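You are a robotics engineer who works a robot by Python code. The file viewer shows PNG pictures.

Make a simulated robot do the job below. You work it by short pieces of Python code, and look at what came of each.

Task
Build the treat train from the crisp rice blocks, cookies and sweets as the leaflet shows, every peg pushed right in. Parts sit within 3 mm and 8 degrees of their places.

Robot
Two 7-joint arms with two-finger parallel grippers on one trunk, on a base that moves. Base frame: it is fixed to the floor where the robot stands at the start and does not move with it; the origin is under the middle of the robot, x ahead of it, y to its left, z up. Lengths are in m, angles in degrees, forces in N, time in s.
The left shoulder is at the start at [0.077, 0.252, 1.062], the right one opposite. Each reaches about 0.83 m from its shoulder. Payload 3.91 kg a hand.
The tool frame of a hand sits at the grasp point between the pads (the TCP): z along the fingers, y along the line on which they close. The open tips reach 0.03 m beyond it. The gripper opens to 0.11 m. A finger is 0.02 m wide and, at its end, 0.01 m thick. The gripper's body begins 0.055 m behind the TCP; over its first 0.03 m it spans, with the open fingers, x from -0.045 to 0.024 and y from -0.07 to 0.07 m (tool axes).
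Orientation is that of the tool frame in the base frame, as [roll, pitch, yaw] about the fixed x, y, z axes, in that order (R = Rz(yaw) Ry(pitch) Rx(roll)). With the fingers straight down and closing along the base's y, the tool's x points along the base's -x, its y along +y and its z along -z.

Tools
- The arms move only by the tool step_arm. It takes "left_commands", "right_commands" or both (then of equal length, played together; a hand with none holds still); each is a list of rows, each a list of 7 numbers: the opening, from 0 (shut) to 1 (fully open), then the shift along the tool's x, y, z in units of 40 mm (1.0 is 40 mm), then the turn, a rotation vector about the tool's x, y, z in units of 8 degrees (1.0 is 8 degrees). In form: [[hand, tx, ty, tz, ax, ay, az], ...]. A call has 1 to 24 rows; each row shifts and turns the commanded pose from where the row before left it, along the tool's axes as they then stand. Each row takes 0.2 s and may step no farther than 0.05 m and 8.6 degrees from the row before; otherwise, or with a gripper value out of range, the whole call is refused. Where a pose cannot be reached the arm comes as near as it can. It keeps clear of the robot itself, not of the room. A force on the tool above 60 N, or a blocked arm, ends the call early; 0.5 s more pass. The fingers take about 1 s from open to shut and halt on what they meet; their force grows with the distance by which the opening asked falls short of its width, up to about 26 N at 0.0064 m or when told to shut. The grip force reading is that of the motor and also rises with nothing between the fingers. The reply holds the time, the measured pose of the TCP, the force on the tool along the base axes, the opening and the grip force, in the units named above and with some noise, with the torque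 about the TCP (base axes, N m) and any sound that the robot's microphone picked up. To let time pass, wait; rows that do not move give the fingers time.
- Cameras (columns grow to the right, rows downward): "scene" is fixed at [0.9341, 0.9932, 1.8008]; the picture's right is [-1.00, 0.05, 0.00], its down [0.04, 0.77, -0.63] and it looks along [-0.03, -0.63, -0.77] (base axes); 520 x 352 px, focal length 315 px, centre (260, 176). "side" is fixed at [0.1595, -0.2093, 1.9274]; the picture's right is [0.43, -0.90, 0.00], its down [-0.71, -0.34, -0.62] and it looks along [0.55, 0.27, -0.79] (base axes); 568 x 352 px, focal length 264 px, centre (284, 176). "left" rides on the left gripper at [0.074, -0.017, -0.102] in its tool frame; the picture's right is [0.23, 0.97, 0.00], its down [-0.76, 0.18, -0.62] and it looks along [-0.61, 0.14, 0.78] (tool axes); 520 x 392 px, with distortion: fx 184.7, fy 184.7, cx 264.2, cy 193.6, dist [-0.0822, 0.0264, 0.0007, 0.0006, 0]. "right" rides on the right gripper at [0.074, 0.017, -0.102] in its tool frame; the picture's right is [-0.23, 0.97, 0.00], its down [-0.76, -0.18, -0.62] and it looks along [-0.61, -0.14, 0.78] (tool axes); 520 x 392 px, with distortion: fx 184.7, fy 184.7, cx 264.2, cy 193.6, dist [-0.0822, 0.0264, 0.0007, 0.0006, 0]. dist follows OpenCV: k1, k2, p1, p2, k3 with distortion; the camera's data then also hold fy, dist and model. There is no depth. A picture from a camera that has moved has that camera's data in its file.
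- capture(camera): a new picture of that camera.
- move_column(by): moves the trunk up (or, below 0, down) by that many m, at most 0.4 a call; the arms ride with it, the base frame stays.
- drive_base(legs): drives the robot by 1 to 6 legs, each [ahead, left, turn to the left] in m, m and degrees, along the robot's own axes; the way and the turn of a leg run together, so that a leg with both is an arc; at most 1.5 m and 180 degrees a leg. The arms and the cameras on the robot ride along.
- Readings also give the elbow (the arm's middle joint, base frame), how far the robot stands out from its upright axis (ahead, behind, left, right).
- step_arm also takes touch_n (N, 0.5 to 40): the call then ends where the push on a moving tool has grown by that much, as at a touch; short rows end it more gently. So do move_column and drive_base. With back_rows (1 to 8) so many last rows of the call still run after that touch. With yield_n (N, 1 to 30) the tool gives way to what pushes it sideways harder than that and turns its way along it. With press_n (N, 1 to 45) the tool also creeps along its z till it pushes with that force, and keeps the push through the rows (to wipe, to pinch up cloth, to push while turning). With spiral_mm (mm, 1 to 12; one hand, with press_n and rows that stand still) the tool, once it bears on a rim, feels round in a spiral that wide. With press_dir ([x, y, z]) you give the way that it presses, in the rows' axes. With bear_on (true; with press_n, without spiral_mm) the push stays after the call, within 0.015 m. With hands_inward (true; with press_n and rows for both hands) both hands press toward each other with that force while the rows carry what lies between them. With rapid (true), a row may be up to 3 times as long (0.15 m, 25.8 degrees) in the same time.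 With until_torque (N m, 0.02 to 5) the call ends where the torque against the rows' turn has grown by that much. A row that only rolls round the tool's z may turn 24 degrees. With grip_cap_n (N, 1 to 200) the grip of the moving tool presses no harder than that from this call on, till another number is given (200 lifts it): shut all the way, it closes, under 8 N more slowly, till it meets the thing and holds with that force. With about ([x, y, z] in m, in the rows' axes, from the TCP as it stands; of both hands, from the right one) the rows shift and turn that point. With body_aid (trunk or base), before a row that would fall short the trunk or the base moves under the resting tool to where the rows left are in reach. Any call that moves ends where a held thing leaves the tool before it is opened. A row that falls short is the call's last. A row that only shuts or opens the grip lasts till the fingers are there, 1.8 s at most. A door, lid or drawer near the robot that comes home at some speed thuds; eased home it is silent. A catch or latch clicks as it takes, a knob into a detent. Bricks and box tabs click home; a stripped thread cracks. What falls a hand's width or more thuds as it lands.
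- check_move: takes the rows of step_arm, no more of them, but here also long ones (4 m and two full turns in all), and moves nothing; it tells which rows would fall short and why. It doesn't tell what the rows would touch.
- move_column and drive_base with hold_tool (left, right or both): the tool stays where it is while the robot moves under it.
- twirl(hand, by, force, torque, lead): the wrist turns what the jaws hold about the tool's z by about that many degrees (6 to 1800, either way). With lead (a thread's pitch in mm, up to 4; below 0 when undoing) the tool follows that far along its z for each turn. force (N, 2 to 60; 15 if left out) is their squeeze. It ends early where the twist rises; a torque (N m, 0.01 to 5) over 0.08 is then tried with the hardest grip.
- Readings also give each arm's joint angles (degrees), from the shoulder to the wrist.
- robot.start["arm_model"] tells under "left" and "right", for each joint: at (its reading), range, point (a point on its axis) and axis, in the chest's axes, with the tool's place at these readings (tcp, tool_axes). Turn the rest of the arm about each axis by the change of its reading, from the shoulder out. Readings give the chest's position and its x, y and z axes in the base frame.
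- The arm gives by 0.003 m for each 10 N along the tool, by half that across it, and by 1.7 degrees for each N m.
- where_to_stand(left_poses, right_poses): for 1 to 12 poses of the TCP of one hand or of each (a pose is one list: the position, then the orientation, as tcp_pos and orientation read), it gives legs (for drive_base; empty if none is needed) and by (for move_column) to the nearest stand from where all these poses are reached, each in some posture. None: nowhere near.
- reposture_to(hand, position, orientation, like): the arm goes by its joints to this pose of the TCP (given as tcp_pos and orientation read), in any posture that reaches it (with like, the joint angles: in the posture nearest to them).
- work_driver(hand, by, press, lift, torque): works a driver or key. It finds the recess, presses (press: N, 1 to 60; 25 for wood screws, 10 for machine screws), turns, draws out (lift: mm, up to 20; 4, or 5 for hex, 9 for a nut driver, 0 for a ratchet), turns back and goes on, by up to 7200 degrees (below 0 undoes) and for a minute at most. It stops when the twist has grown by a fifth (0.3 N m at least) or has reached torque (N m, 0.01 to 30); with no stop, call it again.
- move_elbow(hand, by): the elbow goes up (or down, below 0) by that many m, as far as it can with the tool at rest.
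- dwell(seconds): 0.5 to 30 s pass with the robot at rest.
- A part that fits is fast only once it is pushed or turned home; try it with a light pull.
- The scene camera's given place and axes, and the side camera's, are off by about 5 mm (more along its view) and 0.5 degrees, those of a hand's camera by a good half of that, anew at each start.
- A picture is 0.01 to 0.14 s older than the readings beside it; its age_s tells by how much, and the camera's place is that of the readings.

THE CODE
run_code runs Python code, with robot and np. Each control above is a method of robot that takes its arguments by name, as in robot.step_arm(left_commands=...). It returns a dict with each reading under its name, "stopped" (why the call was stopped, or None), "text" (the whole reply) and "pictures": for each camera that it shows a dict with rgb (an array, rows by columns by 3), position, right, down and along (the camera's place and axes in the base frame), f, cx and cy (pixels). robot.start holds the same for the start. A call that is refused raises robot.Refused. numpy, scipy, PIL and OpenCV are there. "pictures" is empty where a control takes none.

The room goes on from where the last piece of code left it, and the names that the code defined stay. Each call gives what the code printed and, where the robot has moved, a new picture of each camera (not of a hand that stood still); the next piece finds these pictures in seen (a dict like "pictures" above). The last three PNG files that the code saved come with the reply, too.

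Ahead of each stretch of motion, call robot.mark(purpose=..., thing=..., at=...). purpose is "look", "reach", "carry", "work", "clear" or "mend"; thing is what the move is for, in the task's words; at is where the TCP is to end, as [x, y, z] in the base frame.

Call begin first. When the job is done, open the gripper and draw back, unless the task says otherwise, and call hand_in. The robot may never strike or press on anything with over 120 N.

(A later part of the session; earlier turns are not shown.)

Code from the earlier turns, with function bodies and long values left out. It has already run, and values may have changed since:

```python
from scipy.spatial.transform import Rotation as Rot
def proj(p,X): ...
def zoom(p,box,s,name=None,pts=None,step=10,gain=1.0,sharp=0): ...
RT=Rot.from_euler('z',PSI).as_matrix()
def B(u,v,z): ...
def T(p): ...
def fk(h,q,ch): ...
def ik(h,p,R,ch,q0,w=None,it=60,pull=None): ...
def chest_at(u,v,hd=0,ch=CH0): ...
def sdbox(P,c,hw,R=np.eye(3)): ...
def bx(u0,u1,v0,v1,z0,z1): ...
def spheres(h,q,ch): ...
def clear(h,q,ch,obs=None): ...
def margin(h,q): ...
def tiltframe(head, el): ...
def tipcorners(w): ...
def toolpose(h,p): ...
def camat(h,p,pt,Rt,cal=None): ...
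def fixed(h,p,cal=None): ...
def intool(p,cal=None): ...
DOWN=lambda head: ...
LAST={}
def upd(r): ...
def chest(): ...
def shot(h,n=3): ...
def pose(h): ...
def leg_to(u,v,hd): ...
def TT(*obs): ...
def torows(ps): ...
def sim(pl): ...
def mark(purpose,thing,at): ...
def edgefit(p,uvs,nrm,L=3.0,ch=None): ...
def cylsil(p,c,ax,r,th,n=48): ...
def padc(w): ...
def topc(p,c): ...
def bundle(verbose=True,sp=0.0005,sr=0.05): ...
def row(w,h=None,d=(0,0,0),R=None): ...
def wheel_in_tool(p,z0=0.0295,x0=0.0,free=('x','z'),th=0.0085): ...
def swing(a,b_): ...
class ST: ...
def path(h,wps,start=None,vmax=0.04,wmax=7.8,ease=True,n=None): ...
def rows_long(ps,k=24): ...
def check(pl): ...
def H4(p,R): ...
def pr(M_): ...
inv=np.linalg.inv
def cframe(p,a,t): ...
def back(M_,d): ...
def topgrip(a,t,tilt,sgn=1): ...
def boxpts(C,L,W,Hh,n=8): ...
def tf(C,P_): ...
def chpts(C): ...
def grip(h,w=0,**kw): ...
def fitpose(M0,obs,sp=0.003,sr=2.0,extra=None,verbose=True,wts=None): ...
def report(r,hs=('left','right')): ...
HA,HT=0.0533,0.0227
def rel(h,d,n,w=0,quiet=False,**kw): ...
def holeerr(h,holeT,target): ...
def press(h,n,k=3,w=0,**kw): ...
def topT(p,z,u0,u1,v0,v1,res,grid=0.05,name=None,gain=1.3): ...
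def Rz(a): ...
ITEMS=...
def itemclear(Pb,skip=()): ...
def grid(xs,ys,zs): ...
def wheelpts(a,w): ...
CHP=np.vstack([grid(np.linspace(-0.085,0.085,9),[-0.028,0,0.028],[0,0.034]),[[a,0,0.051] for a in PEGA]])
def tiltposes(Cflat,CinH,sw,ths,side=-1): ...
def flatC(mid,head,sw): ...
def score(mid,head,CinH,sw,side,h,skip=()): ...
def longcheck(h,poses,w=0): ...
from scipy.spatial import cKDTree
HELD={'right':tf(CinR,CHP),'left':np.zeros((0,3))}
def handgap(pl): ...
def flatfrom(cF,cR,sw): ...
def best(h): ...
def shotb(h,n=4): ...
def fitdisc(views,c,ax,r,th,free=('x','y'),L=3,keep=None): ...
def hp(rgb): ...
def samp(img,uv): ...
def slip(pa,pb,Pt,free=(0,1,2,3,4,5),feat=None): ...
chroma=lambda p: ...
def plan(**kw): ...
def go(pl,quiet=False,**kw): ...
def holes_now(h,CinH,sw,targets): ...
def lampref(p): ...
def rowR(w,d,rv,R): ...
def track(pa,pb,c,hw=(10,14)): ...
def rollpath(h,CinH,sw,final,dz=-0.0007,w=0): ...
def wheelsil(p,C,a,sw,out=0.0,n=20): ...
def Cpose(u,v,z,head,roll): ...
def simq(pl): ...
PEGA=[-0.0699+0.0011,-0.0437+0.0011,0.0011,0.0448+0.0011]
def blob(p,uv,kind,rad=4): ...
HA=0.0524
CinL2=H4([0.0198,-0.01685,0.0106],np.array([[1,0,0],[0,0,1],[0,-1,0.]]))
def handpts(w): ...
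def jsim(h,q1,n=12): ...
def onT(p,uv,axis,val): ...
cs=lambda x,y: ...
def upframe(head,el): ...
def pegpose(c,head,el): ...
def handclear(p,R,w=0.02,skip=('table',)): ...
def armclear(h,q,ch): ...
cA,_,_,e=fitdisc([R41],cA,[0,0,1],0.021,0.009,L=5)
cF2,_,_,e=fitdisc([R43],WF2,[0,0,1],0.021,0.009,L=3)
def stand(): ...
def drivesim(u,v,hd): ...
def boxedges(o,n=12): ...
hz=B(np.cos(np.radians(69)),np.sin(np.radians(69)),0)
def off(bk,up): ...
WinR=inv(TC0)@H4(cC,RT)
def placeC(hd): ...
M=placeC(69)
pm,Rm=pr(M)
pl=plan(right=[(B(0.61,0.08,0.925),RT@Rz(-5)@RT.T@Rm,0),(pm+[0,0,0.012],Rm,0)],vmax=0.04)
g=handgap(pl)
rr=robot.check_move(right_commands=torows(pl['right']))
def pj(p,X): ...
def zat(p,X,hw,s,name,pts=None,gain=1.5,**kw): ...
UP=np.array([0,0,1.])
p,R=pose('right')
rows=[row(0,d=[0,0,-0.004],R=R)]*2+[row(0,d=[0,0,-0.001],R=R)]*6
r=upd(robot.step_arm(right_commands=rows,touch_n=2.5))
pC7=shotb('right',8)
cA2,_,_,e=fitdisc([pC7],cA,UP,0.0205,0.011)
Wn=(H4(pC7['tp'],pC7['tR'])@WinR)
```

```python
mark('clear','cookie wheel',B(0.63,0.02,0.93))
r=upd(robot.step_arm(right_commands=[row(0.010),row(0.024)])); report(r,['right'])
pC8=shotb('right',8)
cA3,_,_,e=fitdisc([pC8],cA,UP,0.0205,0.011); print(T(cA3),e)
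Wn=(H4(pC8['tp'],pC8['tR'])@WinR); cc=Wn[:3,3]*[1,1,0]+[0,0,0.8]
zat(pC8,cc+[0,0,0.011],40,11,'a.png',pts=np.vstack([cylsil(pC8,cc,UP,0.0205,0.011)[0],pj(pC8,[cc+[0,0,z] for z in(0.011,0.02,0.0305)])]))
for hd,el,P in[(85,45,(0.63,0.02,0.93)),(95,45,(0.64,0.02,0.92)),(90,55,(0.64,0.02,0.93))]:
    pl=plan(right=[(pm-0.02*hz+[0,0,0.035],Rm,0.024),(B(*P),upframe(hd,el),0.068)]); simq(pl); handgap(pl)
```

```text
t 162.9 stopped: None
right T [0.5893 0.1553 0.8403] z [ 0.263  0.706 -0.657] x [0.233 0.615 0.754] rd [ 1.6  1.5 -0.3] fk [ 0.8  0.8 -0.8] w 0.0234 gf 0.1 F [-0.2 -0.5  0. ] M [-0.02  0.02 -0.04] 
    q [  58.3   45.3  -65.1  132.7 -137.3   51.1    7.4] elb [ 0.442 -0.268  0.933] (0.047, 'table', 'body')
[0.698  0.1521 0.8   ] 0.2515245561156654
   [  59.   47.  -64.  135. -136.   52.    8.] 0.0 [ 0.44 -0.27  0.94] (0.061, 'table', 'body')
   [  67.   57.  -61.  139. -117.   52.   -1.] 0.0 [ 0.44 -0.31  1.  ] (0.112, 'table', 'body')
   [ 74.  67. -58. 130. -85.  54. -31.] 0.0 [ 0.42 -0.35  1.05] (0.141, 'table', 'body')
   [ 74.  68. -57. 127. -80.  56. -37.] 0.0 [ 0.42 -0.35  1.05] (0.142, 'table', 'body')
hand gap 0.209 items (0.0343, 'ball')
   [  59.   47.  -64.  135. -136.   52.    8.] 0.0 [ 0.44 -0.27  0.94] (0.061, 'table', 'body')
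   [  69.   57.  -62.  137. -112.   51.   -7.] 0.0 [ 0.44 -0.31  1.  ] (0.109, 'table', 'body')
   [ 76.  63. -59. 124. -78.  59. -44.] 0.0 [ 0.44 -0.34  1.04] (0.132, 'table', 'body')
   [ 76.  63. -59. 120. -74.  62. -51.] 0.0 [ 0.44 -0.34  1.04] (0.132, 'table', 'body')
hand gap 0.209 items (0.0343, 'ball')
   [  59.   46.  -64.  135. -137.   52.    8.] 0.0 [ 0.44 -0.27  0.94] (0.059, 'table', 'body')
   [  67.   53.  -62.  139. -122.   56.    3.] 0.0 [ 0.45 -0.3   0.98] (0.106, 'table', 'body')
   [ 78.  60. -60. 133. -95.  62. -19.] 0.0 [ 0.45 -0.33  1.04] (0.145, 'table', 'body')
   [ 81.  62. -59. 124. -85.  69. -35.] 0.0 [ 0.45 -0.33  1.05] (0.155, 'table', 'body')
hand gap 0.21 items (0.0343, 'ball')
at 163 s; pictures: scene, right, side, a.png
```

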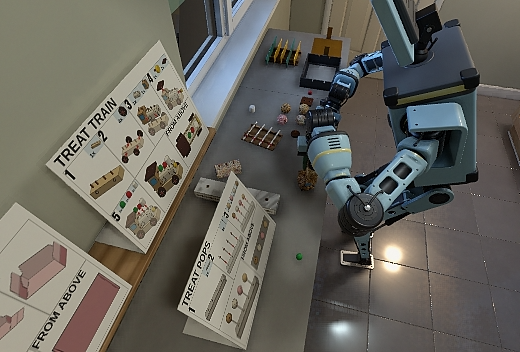

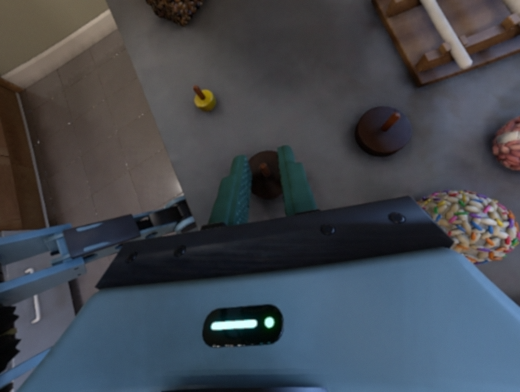

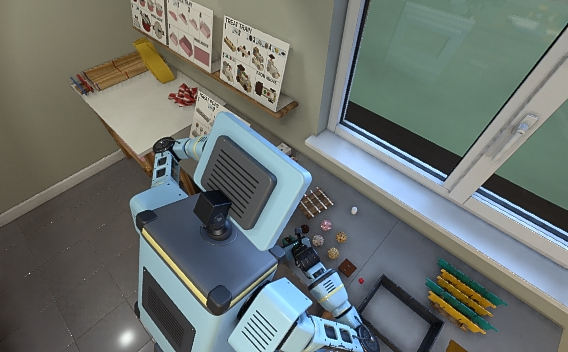

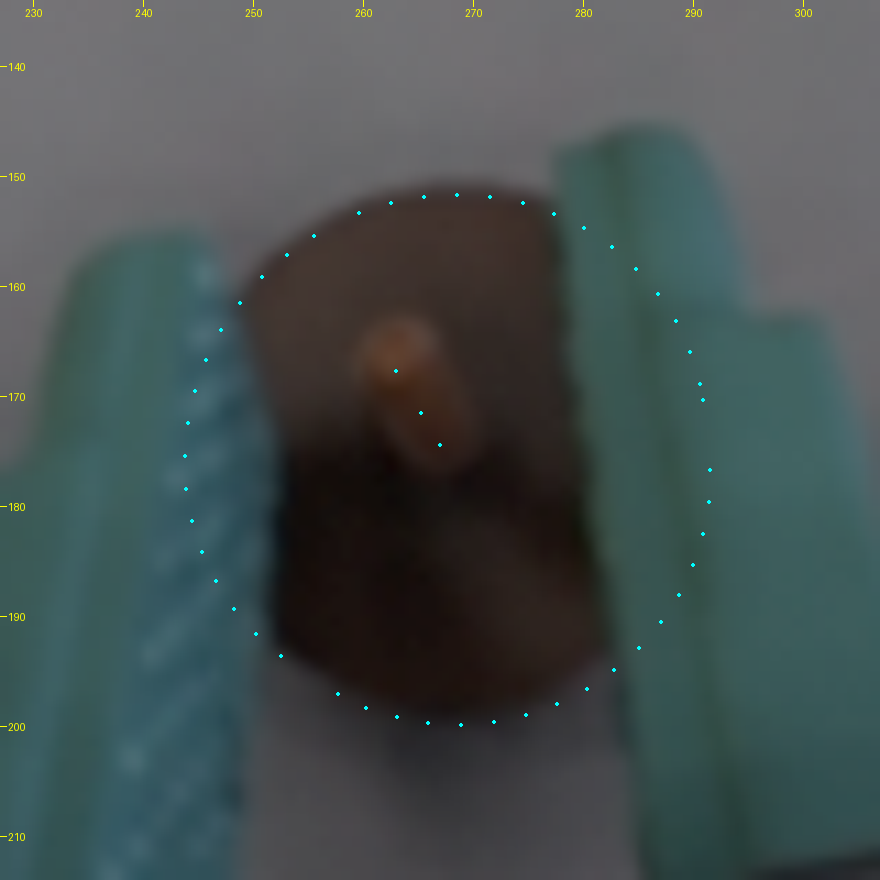

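```python
HELD['right']=np.zeros((0,3))
cF2=B(0.6976,0.1523,0.8); cR2=B(0.5946,0.1706,0.8)
ITEMS['wR']=(np.array([0.5946,0.1706,0.815]),np.array([0.021,0.021,0.015]),np.eye(3))
Cf2=flatfrom(cF2,cR2,-1)
def tiltC(C,deg,dz):
    mid=tf(C,[[0,-0.028,HT]])[0]; Rr=Rot.from_rotvec(C[:3,2]*np.radians(deg)).as_matrix(); return H4(mid+[0,0,dz],Rr)@H4(-mid,np.eye(3))@C
Cp=tiltC(Cf2,1.5,0.027); print(tf(Cp,[[HA,-0.028,HT],[-HA,-0.028,HT]])@RT)
pL,RL=pr(Cp@inv(CinL2)); print(T(pL),T(RL[:,0]),T(RL[:,2]))
pl=plan(right=[(pm-0.02*hz+[0,0,0.035],Rm,0.024),(B(0.64,0.02,0.92),upframe(92,45),0.068)],left=[(B(0.62,0.31,0.97),DOWN(140),0),(pL+B(0,0.015,0.03),RL,0),(pL,RL,0)],vmax=0.035)
simq(pl); g=handgap(pl)
rr=robot.check_move(right_commands=torows(pl['right']),left_commands=torows(pl['left'])); print(rr['text'])
for p,R,w in pl['left']: print(T(p).round(3),itemclear(tf(H4(p,R),np.vstack([handpts(0.034),HELD['left']]))))
```

```text
[[0.6977 0.1523 0.8384]
 [0.5945 0.1706 0.8356]]
[0.6266 0.1708 0.8751] [ 0.9842 -0.1749  0.0262] [ 0.0258 -0.0046 -0.9997]
   [  59.   46.  -65.  134. -137.   52.    8.] 0.0 [ 0.44 -0.27  0.94] (0.053, 'table', 'body')
   [  60.   49.  -63.  139. -134.   54.    9.] 0.0 [ 0.44 -0.28  0.95] (0.081, 'table', 'body')
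   [  65.   54.  -62.  139. -121.   52.    1.] 0.0 [ 0.44 -0.3   0.98] (0.1, 'table', 'body')
   [  70.   59.  -62.  136. -105.   51.  -13.] 0.0 [ 0.44 -0.32  1.01] (0.116, 'table', 'body')
   [ 73.  63. -60. 131. -89.  53. -30.] 0.0 [ 0.44 -0.33  1.03] (0.128, 'table', 'body')
   [ 75.  64. -58. 123. -78.  59. -45.] 0.0 [ 0.43 -0.34  1.04] (0.132, 'table', 'body')
   [ 75.  64. -58. 121. -76.  60. -47.] 0.0 [ 0.43 -0.34  1.04] (0.132, 'table', 'body')
   [100.  60. -65. 131. -89. 104.  -8.] 0.0 [0.47 0.73 1.1 ] (0.164, 'cab', 'body')
   [101.  49. -67. 129. -90. 105.  14.] 0.0 [0.52 0.69 1.09] (0.161, 'cab', 'body')
   [102.  38. -70. 125. -93. 106.  37.] 0.0 [0.56 0.64 1.08] (0.154, 'cab', 'body')
   [102.  26. -73. 120. -96. 105.  57.] 0.0 [0.59 0.58 1.07] (0.153, 'cab', 'elbow')
   [ 100.   15.  -77.  112. -103.  103.   74.] 0.0 [0.61 0.52 1.06] (0.11, 'cab', 'elbow')
   [  96.   10.  -81.  105. -109.  100.   82.] 0.0 [0.6  0.48 1.03] (0.082, 'cab', 'elbow')
   [  96.    9.  -82.  104. -111.   99.   81.] 0.0 [0.6  0.48 1.03] (0.077, 'cab', 'elbow')
hand gap 0.061 items (-0.0094, 'wR')
every row is in reach
[0.606 0.471 0.985] (0.0721, 'cab')
[0.607 0.461 0.985] (0.0721, 'cab')
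[0.61  0.436 0.984] (0.0713, 'cab')
[0.613 0.405 0.982] (0.0693, 'cab')
[0.615 0.374 0.979] (0.0663, 'cab')
[0.618 0.343 0.975] (0.0624, 'cab')
[0.62  0.312 0.97 ] (0.0632, 'cab')
[0.622 0.279 0.962] (0.0799, 'cab')
[0.624 0.245 0.948] (0.0761, 'lamppeg')
[0.626 0.213 0.929] (0.0611, 'wR')
[0.627 0.188 0.908] (0.0381, 'wR')
[0.627 0.175 0.886] (0.0162, 'wR')
[0.627 0.171 0.875] (0.0053, 'wR')
at 163 s; pictures: scene, side
```

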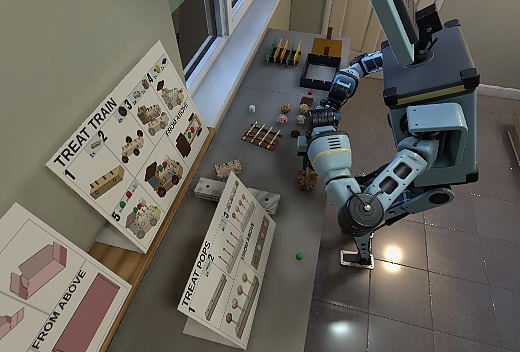

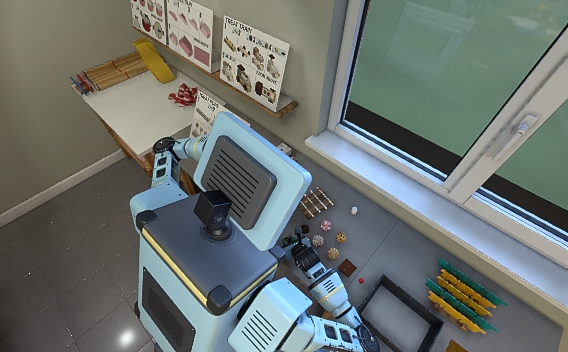

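```python
mark('carry','chassis',pL)
r=go(pl)
holes_now('left',CinL2,-1,[cF2+[0,0,0.0305],cR2+[0,0,0.0305]])
pR1=shotb('right',8); pL1=shotb('left',6)
Cn=H4(pL1['tp'],pL1['tR'])@CinL2
pts=[cylsil(pR1,c_,UP,0.0205,0.011)[0] for c_ in(cF2,cR2)]+[pj(pR1,[c_+[0,0,z] for z in(0.011,0.02,0.0305)]) for c_ in(cF2,cR2)]+[pj(pR1,tf(Cn,[[a_,0,t_] for a_ in PEGA for t_ in(0.0337,0.0507)]))]+[pj(pR1,tf(Cn,[[a_,w_,0.0337] for a_ in np.linspace(-0.085,0.085,15) for w_ in(-0.028,0.028)]))]
zoom(pR1,(170,10,360,150),6,'a.png',pts=np.vstack(pts),gain=1.5)
```

```text
t 165.8 stopped: None
right T [0.6388 0.0201 0.9212] z [-0.023  0.706 -0.708] x [-0.025  0.708  0.706] rd [ 0.2  2.1 -1.3] fk [ 0.9  0.6 -0.3] w 0.0676 gf 0.1 F [ 0.3 -0.5  0.4] M [0.   0.   0.02] 
    q [ 73.2  63.5 -55.4 121.5 -77.   61.2 -46.6] elb [ 0.434 -0.338  1.039] (0.133, 'table', 'body')
left T [0.6289 0.171  0.873 ] z [ 0.024 -0.008 -1.   ] x [ 0.984 -0.176  0.025] rd [0.1 0.8 0.1] fk [-0.4 -0.9 -0.4] w 0.0336 gf 26.1 F [ 0.3 -0.4 -1. ] M [-0.01  0.04 -0.01] 
    q [  99.6    9.4  -86.9  103.4 -107.2   93.7   82.3] elb [0.611 0.481 1.047] (0.098, 'cab', 'elbow')
    right err mm [-0.9  1.   1.1] deg [-0.07 -0.12 -0.06]
    left err mm [ 2.1  0.1 -1.8] deg [-0.2   0.12 -0.1 ]
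   hole-peg mm [ 2.1 -0.2  6. ]
   hole-peg mm [2.  0.  3.4]
at 166 s; pictures: scene, right, left, side, a.png
```

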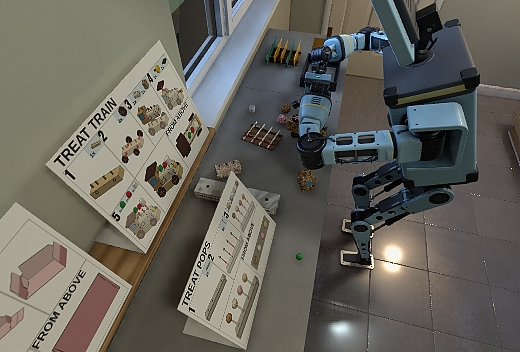

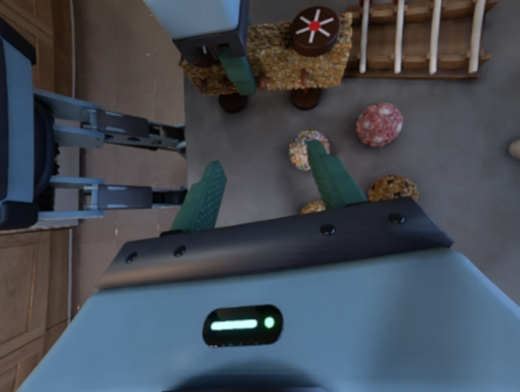

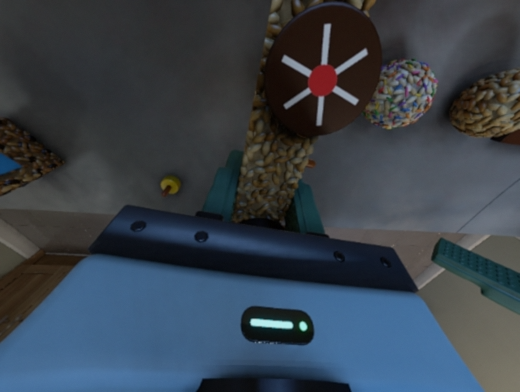

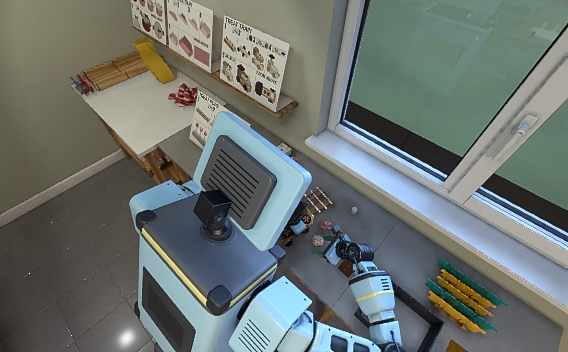

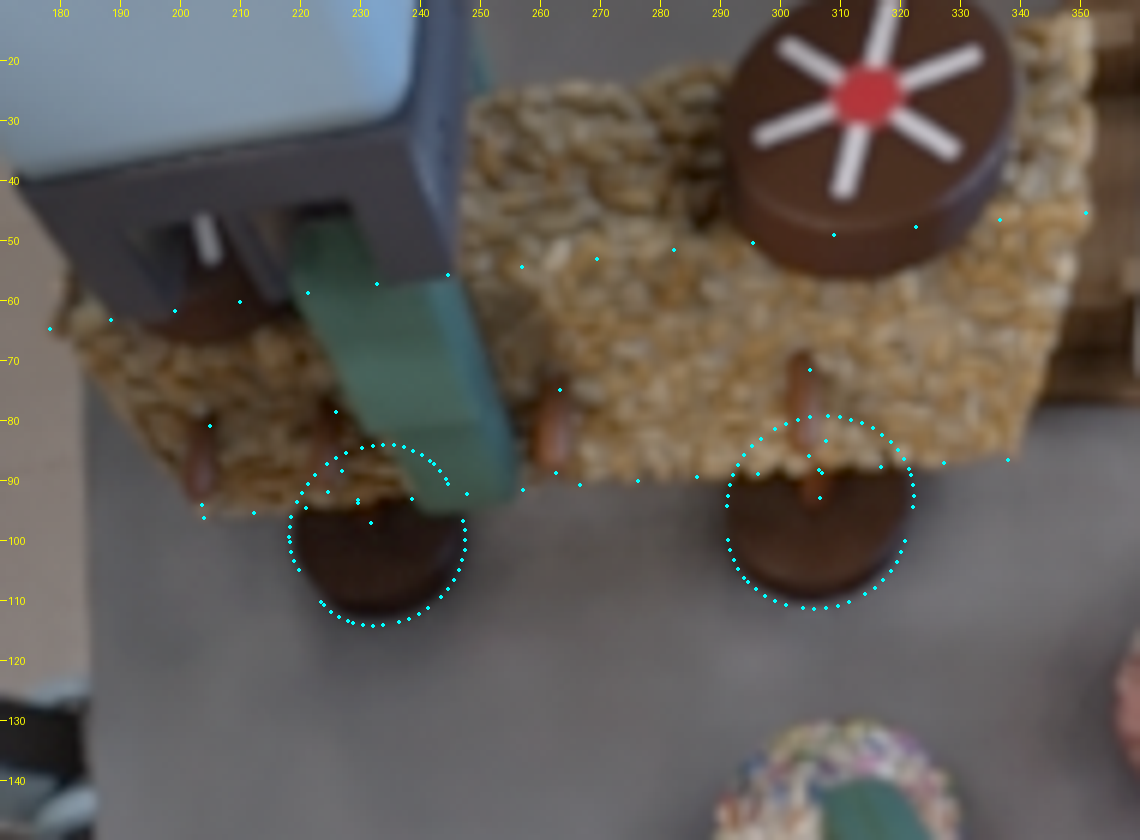

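```python
mark('work','cookie wheels',pL-[0,0,0.026])
p,R=pose('left')
rows=[row(0,d=B(-0.0018,0.0004,-0.001),R=R),row(0,d=B(0,0,-0.0015),R=R)]+[row(0,d=B(0,0,-0.002),R=R)]*4
r=upd(robot.step_arm(left_commands=rows)); report(r,['left'])
holes_now('left',CinL2,-1,[cF2+[0,0,0.0305],cR2+[0,0,0.0305]])
pR2=shotb('right',8)
zoom(pR2,(170,10,360,150),6,'a.png',gain=1.5)
for c_ in(cF2,cR2): print([T(fitdisc([pp],c_,UP,0.0205,0.011,keep=lambda uv,N:N[:,1]>-0.05)[0]) for pp in(pR1,pR2)])
```

```text
t 167.4 stopped: None
left T [0.6246 0.1709 0.8639] z [ 0.023 -0.008 -1.   ] x [ 0.984 -0.179  0.024] rd [-0.5  0.8 -1. ] fk [ 0.2  0.6 -1.4] w 0.0336 gf 26.0 F [ 0.3  0.5 -2. ] M [-0.03  0.06  0.  ] 
    q [  98.6    9.7  -87.7  103.8 -108.3   93.    82.4] elb [0.61  0.48  1.043] (0.092, 'cab', 'elbow')
   hole-peg mm [-2.3  0.1 -3.8]
   hole-peg mm [-2.4  0.6 -6.3]
[array([0.6972, 0.1535, 0.8   ]), array([0.6971, 0.1532, 0.8   ])]
[array([0.5951, 0.1717, 0.8   ]), array([0.5943, 0.1714, 0.8   ])]
at 168 s; pictures: scene, left, side, a.png
```

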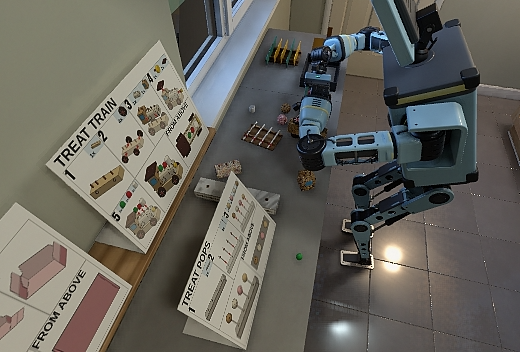

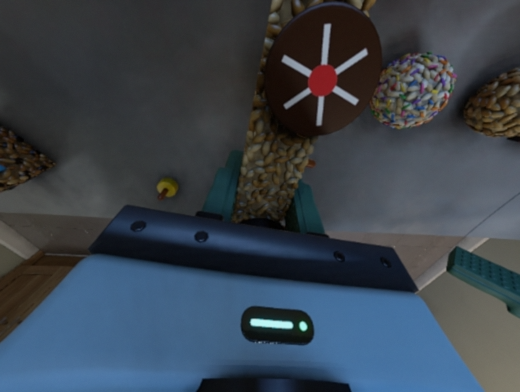

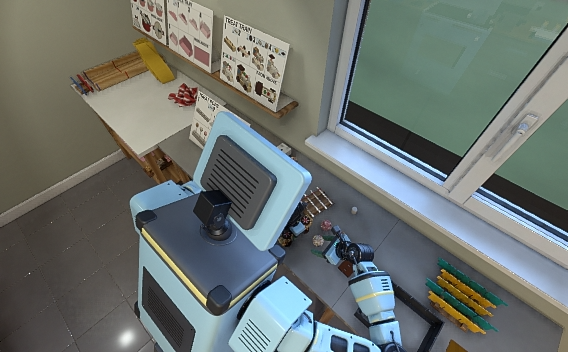

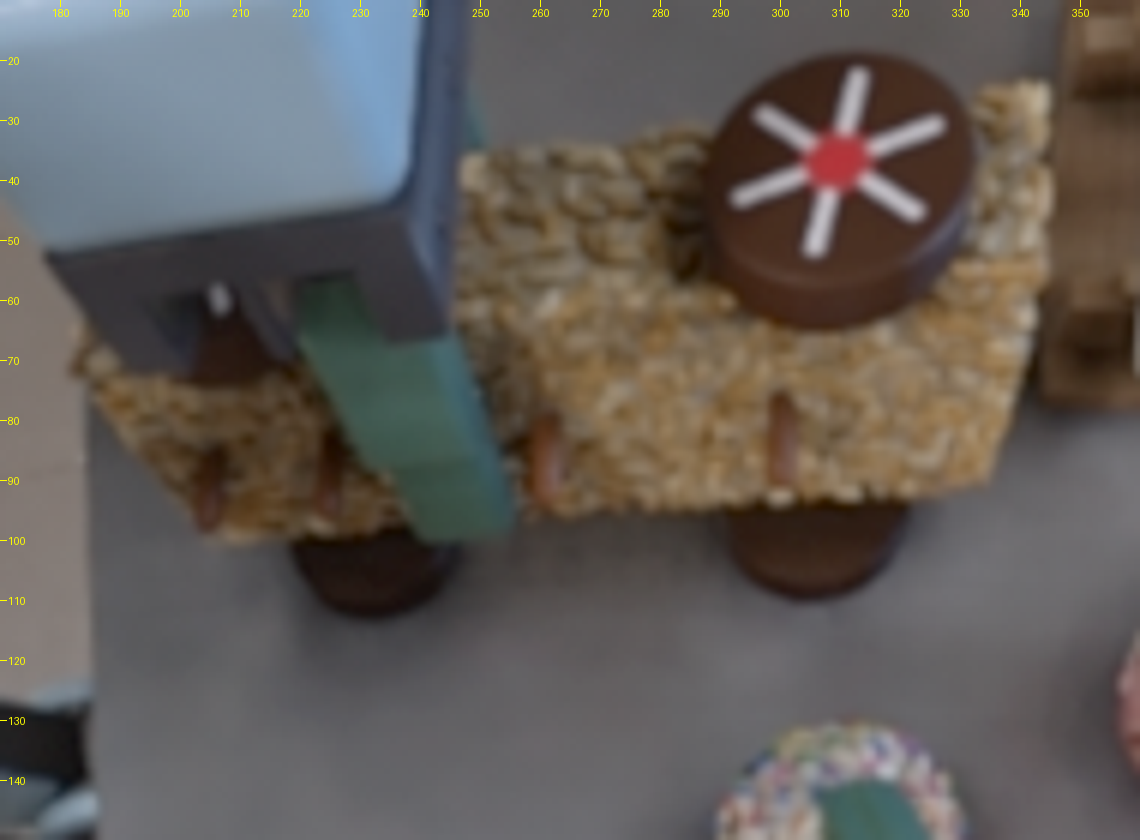

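```python
p,R=pose('left'); Cn=H4(*best('left'))@CinL2
rv=-1.35*Cn[:3,2]
rows=[]; Rk=R.copy()
for k in range(4):
    rows.append(rowR(0,B(0.0002,0,-0.003),rv/4,Rk)); Rk=Rot.from_rotvec(np.radians(rv/4)).as_matrix()@Rk
about=(CinL2@[0,-0.028,HT,1])[:3]
r=upd(robot.step_arm(left_commands=rows,about=[float(x) for x in about])); report(r,['left'])
holes_now('left',CinL2,-1,[cF2+[0,0,0.011],cR2+[0,0,0.011]])
if r['left_ft_force'][2]<4:
    r=press('left',25,9)
    holes_now('left',CinL2,-1,[cF2+[0,0,0.011],cR2+[0,0,0.011]])
pR3=shotb('right',8); zoom(pR3,(170,10,360,150),6,'a.png',gain=1.5)
```

```text
t 168.6 stopped: None
left T [0.6251 0.172  0.8537] z [ 0.002 -0.001 -1.   ] x [ 0.984 -0.178  0.002] rd [ 1.6 -0.3 -2.5] fk [ 1.2 -1.  -1.9] w 0.0336 gf 25.7 F [ 0.4  0.  -1.9] M [ 0.01  0.03 -0.02] 
    q [  97.7    9.4  -88.2  102.  -108.2   92.4   81.2] elb [0.606 0.484 1.037] (0.087, 'cab', 'elbow')
   hole-peg mm [-1.4  0.6  3.2]
   hole-peg mm [-1.6  0.9  2.9]
t 170.6 stopped: None
left T [0.6258 0.1709 0.8506] z [ 0.004 -0.004 -1.   ] x [ 0.984 -0.177  0.005] rd [ 1.3  0.3 -1.3] fk [ 0.4  1.1 -1.4] w 0.0336 gf 25.8 F [-2.   3.8 25.7] M [0.16 0.15 0.04] 
    q [  97.4    9.3  -88.4  101.4 -108.6   92.1   80.9] elb [0.603 0.478 1.035] (0.087, 'cab', 'elbow')
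   hole-peg mm [-1.   0.4  0.9]
   hole-peg mm [-1.2  0.6  0.4]
at 171 s; pictures: scene, left, side, a.png
```

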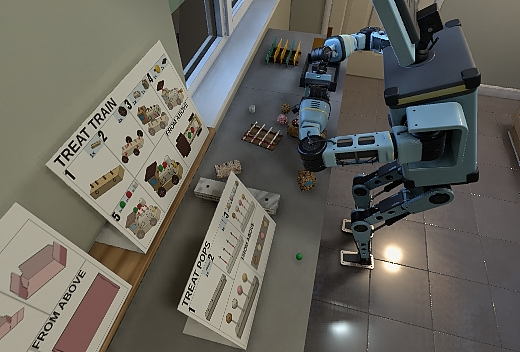

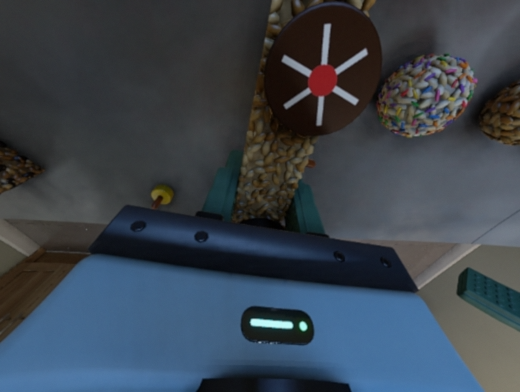

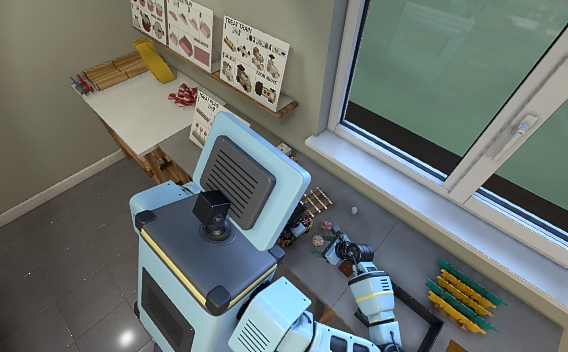

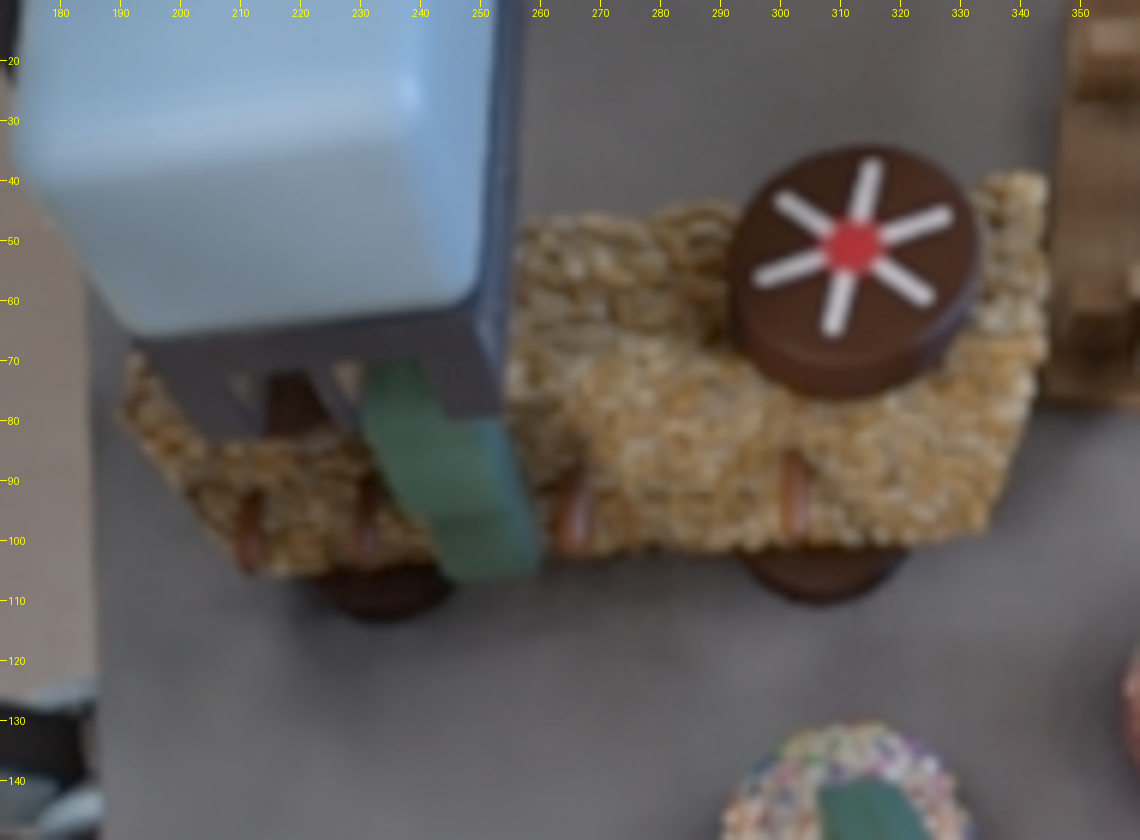

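```python
rr=robot.capture(camera='left'); print([k for k in rr.keys()], rr.get('left_ft_force'))
print(CHP.shape)
ITEMS.pop('wF',None); ITEMS.pop('wR',None)
ALLP=np.vstack([CHP]+[wheelpts(a_,w_) for a_ in(HA,-HA) for w_ in(0.029,-0.029)])
HELD['left']=tf(CinL2,ALLP)
```

```text
['stopped', 'text', 'taken', 'pictures'] None
(58, 3)
at 171 s; pictures: none, as the robot has not moved
```

```python
def simL(ps,h='left',skip=()):
    q=np.array(LAST[h+'_joint angles'])
    for p,R,w in ps[1:]:
        q,e=ik(h,p,R,chest(),q); M_=H4(p,R)
        print(T(p).round(3),T(R[:,2]).round(2),q.round(),round(e,4),armclear(h,q,chest()),itemclear(tf(M_,handpts(0.034)),skip),itemclear(tf(M_,HELD[h]),skip) if len(HELD[h]) else '')
CH=Cpose(0.65,0.17,0.965,-8,0)
ps=rollpath('left',CinL2,-1,CH)
simL(ps)
Rt=CH@topgrip(0.011,0.014,0,1); print(T(Rt[:3,3]),T(Rt[:3,0]))
for sg in(1,-1):
    Rt=CH@topgrip(0.011,0.014,0,sg); q=np.array(LAST['right_joint angles']); p0,R0=best('right'); 
    pl=plan(right=[(B(0.64,0.05,1.04),DOWN(-135 if sg==1 else -50),0.07),(Rt[:3,3]+[0,0,0.06],Rt[:3,:3],0.07),(Rt[:3,3],Rt[:3,:3],0.07)]); simq(pl)
    Lp=CH@inv(CinL2); print(cKDTree(tf(Lp,handpts(0.034))).query(tf(Rt,handpts(0.07)))[0].min())
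```

```text
[0.627 0.174 0.851] [-0.01 -0.05 -1.  ] [  97.   11.  -87.  103. -108.   90.   80.] 0.0 (0.086, 'cab', 'elbow') (0.0688, 'ball') (0.0126, 'rack')
[0.628 0.179 0.852] [-0.03 -0.15 -0.99] [  95.   15.  -85.  105. -108.   86.   78.] 0.0 (0.087, 'cab', 'elbow') (0.0653, 'lamppeg') (0.0127, 'rack')
[0.629 0.185 0.853] [-0.05 -0.27 -0.96] [  92.   20.  -83.  108. -107.   80.   75.] 0.0 (0.083, 'cab', 'fore') (0.056, 'lamppeg') (0.0127, 'rack')
[0.63  0.192 0.853] [-0.07 -0.4  -0.91] [  89.   24.  -80.  109. -106.   74.   70.] 0.0 (0.072, 'cab', 'fore') (0.0456, 'lamppeg') (0.0128, 'rack')
[0.632 0.199 0.851] [-0.09 -0.52 -0.85] [  85.   29.  -77.  110. -103.   67.   64.] 0.0 (0.056, 'cab', 'fore') (0.037, 'lamppeg') (0.0129, 'rack')
[0.633 0.205 0.849] [-0.11 -0.63 -0.77] [ 81.  32. -74. 110. -98.  61.  57.] 0.0 (0.04, 'cab', 'fore') (0.0319, 'lamppeg') (0.0129, 'rack')
[0.634 0.212 0.846] [-0.13 -0.73 -0.67] [ 77.  35. -72. 109. -92.  55.  48.] 0.0 (0.022, 'cab', 'fore') (0.0269, 'lamppeg') (0.013, 'rack')
[0.635 0.217 0.844] [-0.15 -0.82 -0.56] [ 72.  37. -68. 107. -84.  51.  37.] 0.0 (0.002, 'cab', 'fore') (0.0234, 'cab') (0.013, 'rack')
[0.636 0.223 0.844] [-0.16 -0.88 -0.44] [ 67.  37. -64. 104. -74.  50.  26.] 0.0 (-0.015, 'cab', 'fore') (0.012, 'cab') (0.013, 'rack')
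[0.637 0.227 0.861] [-0.17 -0.94 -0.31] [ 63.  38. -60. 103. -65.  50.  18.] 0.0 (-0.02, 'cab', 'fore') (0.0013, 'cab') (0.0149, 'rack')
[0.637 0.231 0.881] [-0.17 -0.97 -0.17] [ 60.  37. -55. 102. -57.  52.  12.] 0.0 (-0.023, 'cab', 'fore') (-0.0076, 'cab') (0.0342, 'rack')
[0.637 0.228 0.907] [-0.17 -0.98 -0.13] [ 60.  37. -54. 105. -56.  51.  14.] 0.0 (-0.012, 'cab', 'fore') (0.0094, 'cab') (0.061, 'rack')
[0.636 0.22  0.929] [-0.16 -0.98 -0.09] [ 60.  37. -53. 107. -55.  49.  15.] 0.0 (-0.006, 'cab', 'fore') (0.0223, 'cab') (0.0839, 'rack')
[0.634 0.206 0.946] [-0.15 -0.99 -0.04] [ 61.  35. -53. 108. -55.  47.  17.] 0.0 (-0.005, 'cab', 'fore') (0.0307, 'cab') (0.1023, 'rack')
[0.632 0.183 0.959] [-0.14 -0.99  0.  ] [ 61.  32. -53. 109. -56.  43.  18.] 0.0 (-0.006, 'cab', 'fore') (0.036, 'cab') (0.1094, 'ball')
[0.6609 0.1685 0.9863] [ 0.9903 -0.1392  0.    ]
   [ 75.  63. -56. 122. -78.  63. -43.] 0.0 [ 0.43 -0.34  1.04] (0.142, 'table', 'body')
   [ 84.  60. -57. 125. -82.  74. -22.] 0.0 [ 0.46 -0.33  1.06] (0.184, 'table', 'body')
   [ 95.  54. -59. 125. -83.  86.  -1.] 0.0 [ 0.5  -0.3   1.08] (0.201, 'table', 'elbow')
   [103.  47. -62. 123. -83.  97.  17.] 0.0 [ 0.53 -0.28  1.1 ] (0.224, 'table', 'elbow')
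   [110.  40. -66. 121. -84. 107.  33.] 0.0 [ 0.56 -0.24  1.12] (0.246, 'table', 'elbow')
   [112.  35. -69. 118. -84. 108.  50.] 0.0 [ 0.58 -0.22  1.13] (0.255, 'table', 'elbow')
   [114.  27. -71. 113. -85. 108.  67.] 0.0 [ 0.6  -0.18  1.14] (0.261, 'table', 'elbow')
   [115.  20. -72. 107. -86. 107.  84.] 0.0 [ 0.61 -0.14  1.15] (0.267, 'table', 'elbow')
   [115.  18. -74. 105. -87. 106.  95.] 0.0 [ 0.62 -0.13  1.14] (0.265, 'table', 'elbow')
   [110.  19. -77. 107. -93. 102.  95.] 0.0 [ 0.61 -0.13  1.12] (0.234, 'cab', 'body')
0.007704706353911247
   [ 75.  63. -55. 122. -78.  63. -46.] 0.0 [ 0.43 -0.34  1.04] (0.143, 'table', 'body')
   [ 85.  59. -56. 125. -82.  76. -42.] 0.0 [ 0.47 -0.32  1.06] (0.185, 'table', 'elbow')
   [ 96.  52. -58. 124. -84.  91. -42.] 0.0 [ 0.51 -0.29  1.08] (0.203, 'table', 'elbow')
   [105.  43. -62. 122. -84. 104. -45.] 0.0 [ 0.55 -0.26  1.11] (0.228, 'table', 'elbow')
   [109.  36. -65. 119. -85. 111. -52.] 0.0 [ 0.58 -0.22  1.12] (0.242, 'table', 'elbow')
   [110.  26. -67. 112. -87. 111. -65.] 0.0 [ 0.6  -0.17  1.12] (0.246, 'table', 'elbow')
   [112.  18. -69. 105. -89. 110. -80.] 0.0 [ 0.62 -0.12  1.13] (0.251, 'table', 'elbow')
   [108.  18. -72. 106. -94. 107. -85.] 0.0 [ 0.62 -0.12  1.11] (0.227, 'table', 'elbow')
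   [106.  18. -73. 107. -95. 106. -85.] 0.0 [ 0.61 -0.13  1.1 ] (0.217, 'table', 'elbow')
0.007704706353911247
at 171 s; pictures: none, as the robot has not moved
```

```python
def roll2(final,slide=(-0.012,-0.05),ex=(0,0,0,0,0,0,0.001,0.006,0.02,0.05,0.09),ths=(3,9,16,24,32,40,48,56,64,72,80)):
    h='left'; CinH=CinL2; sw=-1; w=0
    Tn=H4(*best(h)); Cn=Tn@CinH
    a=T(Cn[:3,0]); hd=np.degrees(np.arctan2(a[1],a[0])); mid=tf(Cn,[[0,sw*0.028,HT]])[0]
    C0_=flatC(T(mid)[:2],hd,sw); C0_[2,3]+=0.002
    tp=tiltposes(C0_,CinH,sw,ths); ps=[(*pr(Tn),w)]
    for th,(C,Th,up),e_ in zip(ths,tp,ex):
        f=min(1,th/64); ps.append((Th[:3,3]+B(slide[0]*f,slide[1]*f,e_),Th[:3,:3],w))
    pf,Rf=pr(final@inv(CinH)); last=ps[-1]
    tail=path(h,[(pf,Rf,w)],start=last,vmax=0.03,ease=False)
    print([round(t[2]*1000,1) for t in tp])
    return ps+tail[1:]
CH=Cpose(0.645,0.13,0.985,-10,0)
ps=roll2(CH); simL(ps)
```

```text
[0, 0, 0, 0, 0, 0, 0, np.float64(2.2), np.float64(5.4), np.float64(21.7), np.float64(37.5)]
[0.626 0.171 0.851] [-0.01 -0.05 -1.  ] [  97.   11.  -87.  102. -108.   90.   80.] 0.0 (0.086, 'cab', 'elbow') (0.0673, 'ball') (0.0126, 'rack')
[0.626 0.172 0.852] [-0.03 -0.15 -0.99] [  95.   14.  -85.  105. -108.   86.   78.] 0.0 (0.084, 'cab', 'elbow') (0.0664, 'lamppeg') (0.0127, 'rack')
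[0.626 0.172 0.853] [-0.05 -0.27 -0.96] [  92.   18.  -83.  107. -108.   80.   76.] 0.0 (0.084, 'cab', 'fore') (0.0565, 'lamppeg') (0.0128, 'rack')
[0.626 0.173 0.853] [-0.07 -0.4  -0.91] [  89.   21.  -80.  108. -107.   74.   72.] 0.0 (0.07, 'cab', 'fore') (0.0443, 'lamppeg') (0.0143, 'rack')
[0.626 0.174 0.851] [-0.09 -0.52 -0.85] [  85.   25.  -78.  109. -105.   67.   67.] 0.0 (0.056, 'cab', 'fore') (0.0316, 'lamppeg') (0.0156, 'rack')
[0.625 0.174 0.849] [-0.11 -0.63 -0.77] [  81.   28.  -75.  109. -102.   61.   61.] 0.0 (0.038, 'cab', 'fore') (0.0196, 'lamppeg') (0.0145, 'rack')
[0.625 0.174 0.847] [-0.13 -0.73 -0.67] [ 77.  30. -73. 108. -97.  55.  54.] 0.0 (0.02, 'cab', 'fore') (0.0144, 'lamppeg') (0.0144, 'rack')
[0.624 0.174 0.85 ] [-0.15 -0.82 -0.56] [ 73.  31. -70. 107. -90.  50.  45.] 0.0 (0.004, 'cab', 'fore') (0.0116, 'lamp') (0.0158, 'rack')
[0.624 0.173 0.862] [-0.16 -0.88 -0.44] [ 69.  32. -66. 106. -82.  47.  37.] 0.0 (-0.007, 'cab', 'fore') (0.0135, 'lamppeg') (0.0239, 'rack')
[0.625 0.177 0.903] [-0.17 -0.94 -0.31] [ 67.  33. -61. 108. -74.  47.  32.] 0.0 (0.002, 'cab', 'fore') (0.028, 'lamppeg') (0.0519, 'ball')
[0.625 0.181 0.953] [-0.17 -0.97 -0.17] [ 66.  33. -56. 111. -67.  46.  30.] 0.0 (0.018, 'cab', 'fore') (0.0644, 'lamppeg') (0.0961, 'ball')
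[0.626 0.162 0.966] [-0.17 -0.98 -0.09] [ 65.  29. -55. 109. -65.  45.  28.] 0.0 (0.01, 'cab', 'fore') (0.0644, 'cab') (0.1043, 'ball')
[0.627 0.144 0.979] [-0.17 -0.98 -0.  ] [ 64.  26. -54. 108. -63.  44.  26.] 0.0 (0.001, 'cab', 'fore') (0.0707, 'cab') (0.1171, 'ball')
at 171 s; pictures: none, as the robot has not moved
```

```python
def elbowup(h,q,dz):
    ch=chest(); p,R,pts,_=fk(h,q,ch); z0=pts[3][2]; q=q.copy()
    for it in range(200):
        J=[]; g=[]
        p1,R1,pt1,_=fk(h,q,ch)
        if (pt1[3][2]-z0-dz)*np.sign(dz)>=0: break
        for j in range(7):
            d=q.copy(); d[j]+=0.01; p2,R2,pt2,_=fk(h,d,ch); J.append(np.r_[p2-p1,Rot.from_matrix(R2@R1.T).as_rotvec()]); g.append(pt2[3][2]-pt1[3][2])
        n=np.linalg.svd(np.array(J).T)[2][-1]; n*=np.sign(n@g)*np.sign(dz); q,e=ik(h,p,R,ch,q+n*1.0)
    return q
def simL(ps,h='left',skip=(),q=None):
    q=np.array(LAST[h+'_joint angles']) if q is None else q
    for p,R,w in ps[1:]:
        q,e=ik(h,p,R,chest(),q); M_=H4(p,R)
        print(T(p).round(3),T(R[:,2]).round(2),q.round(),round(e,4),T(fk(h,q,chest())[2][3]).round(2),armclear(h,q,chest()),itemclear(tf(M_,handpts(0.034)),skip),itemclear(tf(M_,HELD[h]),skip) if len(HELD[h]) else '')
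q1=elbowup('left',np.array(LAST['left_joint angles']),0.08); print(q1.round())
CH=Cpose(0.645,0.15,0.985,-10,0)
ps=roll2(CH,slide=(0.0,-0.03)); simL(ps,q=q1)
```

```text
[ 113.    7. -105.  101.  -96.   76.   85.]
[0, 0, 0, 0, 0, 0, 0, np.float64(2.2), np.float64(5.4), np.float64(21.7), np.float64(37.5)]
[0.627 0.172 0.851] [-0.01 -0.05 -1.  ] [ 113.    9. -104.  102.  -96.   74.   83.] 0.0 [0.62 0.48 1.12] (0.136, 'table', 'wrist') (0.0677, 'ball') (0.0123, 'rack')
[0.628 0.175 0.852] [-0.03 -0.15 -0.99] [ 111.   13. -103.  105.  -97.   69.   82.] 0.0 [0.61 0.5  1.11] (0.134, 'cab', 'fore') (0.0661, 'lamppeg') (0.0117, 'rack')
[0.629 0.177 0.853] [-0.05 -0.27 -0.96] [ 109.   18. -101.  107.  -97.   64.   79.] 0.0 [0.61 0.53 1.1 ] (0.119, 'cab', 'fore') (0.0565, 'lamppeg') (0.011, 'rack')
[0.63  0.181 0.853] [-0.07 -0.4  -0.91] [106.  23. -99. 108. -97.  58.  74.] 0.0 [0.6  0.56 1.08] (0.101, 'cab', 'fore') (0.0454, 'lamppeg') (0.0102, 'rack')
[0.632 0.184 0.851] [-0.09 -0.52 -0.85] [102.  27. -97. 109. -95.  51.  68.] 0.0 [0.59 0.58 1.06] (0.082, 'cab', 'fore') (0.0344, 'lamppeg') (0.0094, 'rack')
[0.633 0.187 0.849] [-0.11 -0.63 -0.77] [ 98.  31. -95. 109. -91.  45.  61.] 0.0 [0.57 0.6  1.05] (0.063, 'cab', 'fore') (0.0253, 'lamppeg') (0.0091, 'rack')
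[0.634 0.189 0.847] [-0.13 -0.73 -0.67] [ 93.  33. -92. 107. -84.  41.  50.] 0.0 [0.56 0.61 1.03] (0.043, 'cab', 'fore') (0.0227, 'lamppeg') (0.009, 'rack')
[0.635 0.191 0.85 ] [-0.15 -0.82 -0.56] [ 88.  36. -88. 106. -75.  38.  38.] 0.0 [0.54 0.62 1.01] (0.025, 'cab', 'fore') (0.0192, 'lamp') (0.0092, 'rack')
[0.636 0.193 0.862] [-0.16 -0.88 -0.44] [ 82.  37. -82. 105. -66.  38.  28.] 0.0 [0.52 0.63 0.99] (0.011, 'cab', 'fore') (0.0197, 'lamp') (0.0142, 'rack')
[0.637 0.197 0.903] [-0.17 -0.94 -0.31] [ 79.  39. -76. 107. -58.  39.  22.] 0.0 [0.51 0.64 0.98] (0.02, 'cab', 'fore') (0.0307, 'lamppeg') (0.0509, 'rack')
[0.637 0.201 0.953] [-0.17 -0.97 -0.17] [ 77.  40. -69. 109. -50.  40.  19.] 0.0 [0.51 0.65 0.98] (0.035, 'cab', 'fore') (0.0644, 'cab') (0.1044, 'ball')
[0.632 0.182 0.966] [-0.17 -0.98 -0.09] [ 75.  37. -67. 109. -48.  38.  17.] 0.0 [0.51 0.63 0.97] (0.028, 'cab', 'fore') (0.0603, 'cab') (0.1117, 'ball')
[0.627 0.164 0.979] [-0.17 -0.98 -0.  ] [ 72.  34. -65. 109. -46.  37.  14.] 0.0 [0.51 0.62 0.95] (0.02, 'cab', 'fore') (0.061, 'cab') (0.121, 'ball')
at 171 s; pictures: none, as the robot has not moved
```

```python
r=upd(robot.dwell(seconds=0.5)); report(r,['left'])
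```

```text
t 171.1 stopped: None
left T [0.6259 0.1707 0.8506] z [ 0.004 -0.004 -1.   ] x [ 0.984 -0.177  0.005] rd [ 1.3  0.4 -1.3] fk [ 0.2  0.2 -0.7] w 0.0336 gf 25.3 F [-1.1  3.3 23.7] M [0.12 0.11 0.05] 
    q [  97.4    9.2  -88.3  101.4 -108.6   92.1   80.9] elb [0.603 0.478 1.035] (0.087, 'cab', 'elbow')
at 171 s; pictures: scene, side
```

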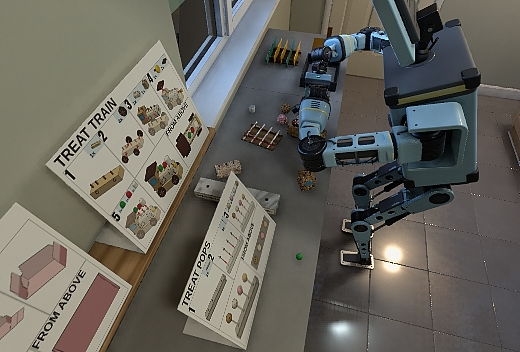

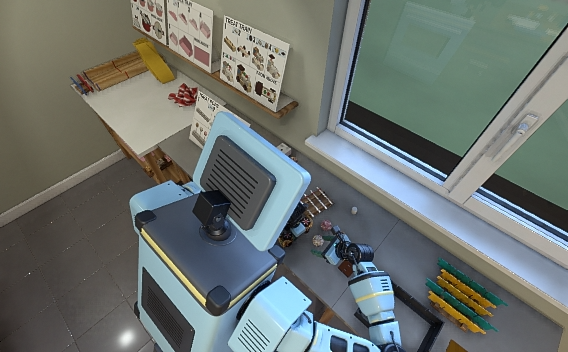

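```python
mark('carry','chassis with wheels',B(0.63,0.17,1.0))
r=rel('left',[0,0,0.0108],2)
holes_now('left',CinL2,-1,[cF2+[0,0,0.011],cR2+[0,0,0.011]])
if r['left_ft_force'][2]<3:
    r=upd(robot.move_elbow(hand='left',by=0.11)); report(r,['left'])
    holes_now('left',CinL2,-1,[cF2+[0,0,0.011],cR2+[0,0,0.011]])
    CH=Cpose(0.645,0.15,1.005,-10,0)
    ps=roll2(CH,slide=(-0.003,-0.03)); simL(ps)
```

```text
t 172.0 stopped: None
left T [0.629  0.1711 0.8498] z [ 0.004 -0.004 -1.   ] x [ 0.984 -0.176  0.005] rd [-1.5  0.6 -0.2] fk [-2.9 -0.   0.3] w 0.0336 gf 25.5 F [ 1.6 -0.9  1.9] M [-0.02  0.03  0.02] 
    q [  97.5    9.4  -88.3  101.8 -108.5   92.1   81. ] elb [0.608 0.479 1.038] (0.086, 'cab', 'elbow')
   hole-peg mm [0.1 0.3 1. ]
   hole-peg mm [-0.   0.5  0.5]
t 173.3 stopped: None
left T [0.6288 0.1716 0.8497] z [ 0.004 -0.002 -1.   ] x [ 0.985 -0.175  0.004] rd [-2.2  0.2 -0.6] fk [-2.  -0.3  1.2] w 0.0336 gf 26.1 F [ 0.5 -0.1  3.1] M [-0.01 -0.01 -0.05] 
    q [ 118.4    6.1 -109.9  101.9  -92.2   70.3   85.1] elb [0.622 0.464 1.145] (0.104, 'table', 'body')
   hole-peg mm [-0.   0.7  1. ]
   hole-peg mm [-0.2  0.8  0.6]
[0, 0, 0, 0, 0, 0, 0, np.float64(2.2), np.float64(5.4), np.float64(21.7), np.float64(37.5)]
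[0.628 0.173 0.851] [-0.01 -0.05 -1.  ] [ 118.    8. -109.  103.  -93.   68.   84.] 0.0 [0.62 0.47 1.14] (0.136, 'table', 'wrist') (0.0673, 'ball') (0.0116, 'rack')
[0.628 0.175 0.852] [-0.03 -0.15 -0.99] [ 116.   12. -108.  105.  -94.   64.   83.] 0.0 [0.62 0.5  1.13] (0.136, 'table', 'wrist') (0.0661, 'lamppeg') (0.0112, 'rack')
[0.629 0.178 0.853] [-0.05 -0.27 -0.96] [ 114.   17. -107.  107.  -94.   58.   80.] 0.0 [0.61 0.52 1.12] (0.129, 'cab', 'fore') (0.0565, 'lamppeg') (0.0109, 'rack')
[0.63  0.181 0.853] [-0.07 -0.4  -0.91] [ 111.   22. -105.  109.  -94.   52.   76.] 0.0 [0.61 0.55 1.11] (0.11, 'cab', 'fore') (0.0452, 'lamppeg') (0.0104, 'rack')
[0.631 0.184 0.851] [-0.09 -0.52 -0.85] [ 108.   27. -103.  110.  -92.   46.   70.] 0.0 [0.59 0.58 1.09] (0.091, 'cab', 'fore') (0.034, 'lamppeg') (0.01, 'rack')
[0.632 0.187 0.849] [-0.11 -0.63 -0.77] [ 103.   30. -101.  109.  -88.   40.   61.] 0.0 [0.58 0.6  1.07] (0.071, 'cab', 'fore') (0.0244, 'lamppeg') (0.01, 'rack')
[0.632 0.189 0.847] [-0.13 -0.73 -0.67] [ 98.  34. -98. 108. -81.  36.  50.] 0.0 [0.56 0.61 1.05] (0.05, 'cab', 'fore') (0.0213, 'lamppeg') (0.0104, 'rack')
[0.633 0.191 0.85 ] [-0.15 -0.82 -0.56] [ 92.  36. -93. 107. -72.  34.  37.] 0.0 [0.55 0.63 1.02] (0.03, 'cab', 'fore') (0.0176, 'lamp') (0.0108, 'rack')
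[0.634 0.193 0.862] [-0.16 -0.88 -0.44] [ 86.  38. -87. 106. -63.  35.  26.] 0.0 [0.53 0.63 1.  ] (0.016, 'cab', 'fore') (0.0178, 'lamp') (0.0152, 'rack')
[0.634 0.197 0.903] [-0.17 -0.94 -0.31] [ 82.  40. -80. 108. -54.  36.  20.] 0.0 [0.52 0.64 0.99] (0.024, 'cab', 'fore') (0.0291, 'lamppeg') (0.0512, 'rack')
[0.635 0.201 0.953] [-0.17 -0.97 -0.17] [ 80.  41. -73. 110. -47.  38.  16.] 0.0 [0.51 0.65 0.99] (0.039, 'cab', 'fore') (0.0637, 'lamppeg') (0.1046, 'rack')
[0.631 0.182 0.976] [-0.17 -0.98 -0.09] [ 79.  38. -70. 111. -44.  36.  15.] 0.0 [0.51 0.64 0.98] (0.04, 'cab', 'fore') (0.0701, 'cab') (0.1208, 'ball')
[0.627 0.164 0.999] [-0.17 -0.98 -0.  ] [ 77.  35. -68. 111. -42.  34.  15.] 0.0 [0.52 0.62 0.97] (0.041, 'cab', 'fore') (0.0795, 'cab') (0.1404, 'ball')
at 173 s; pictures: scene, side
```

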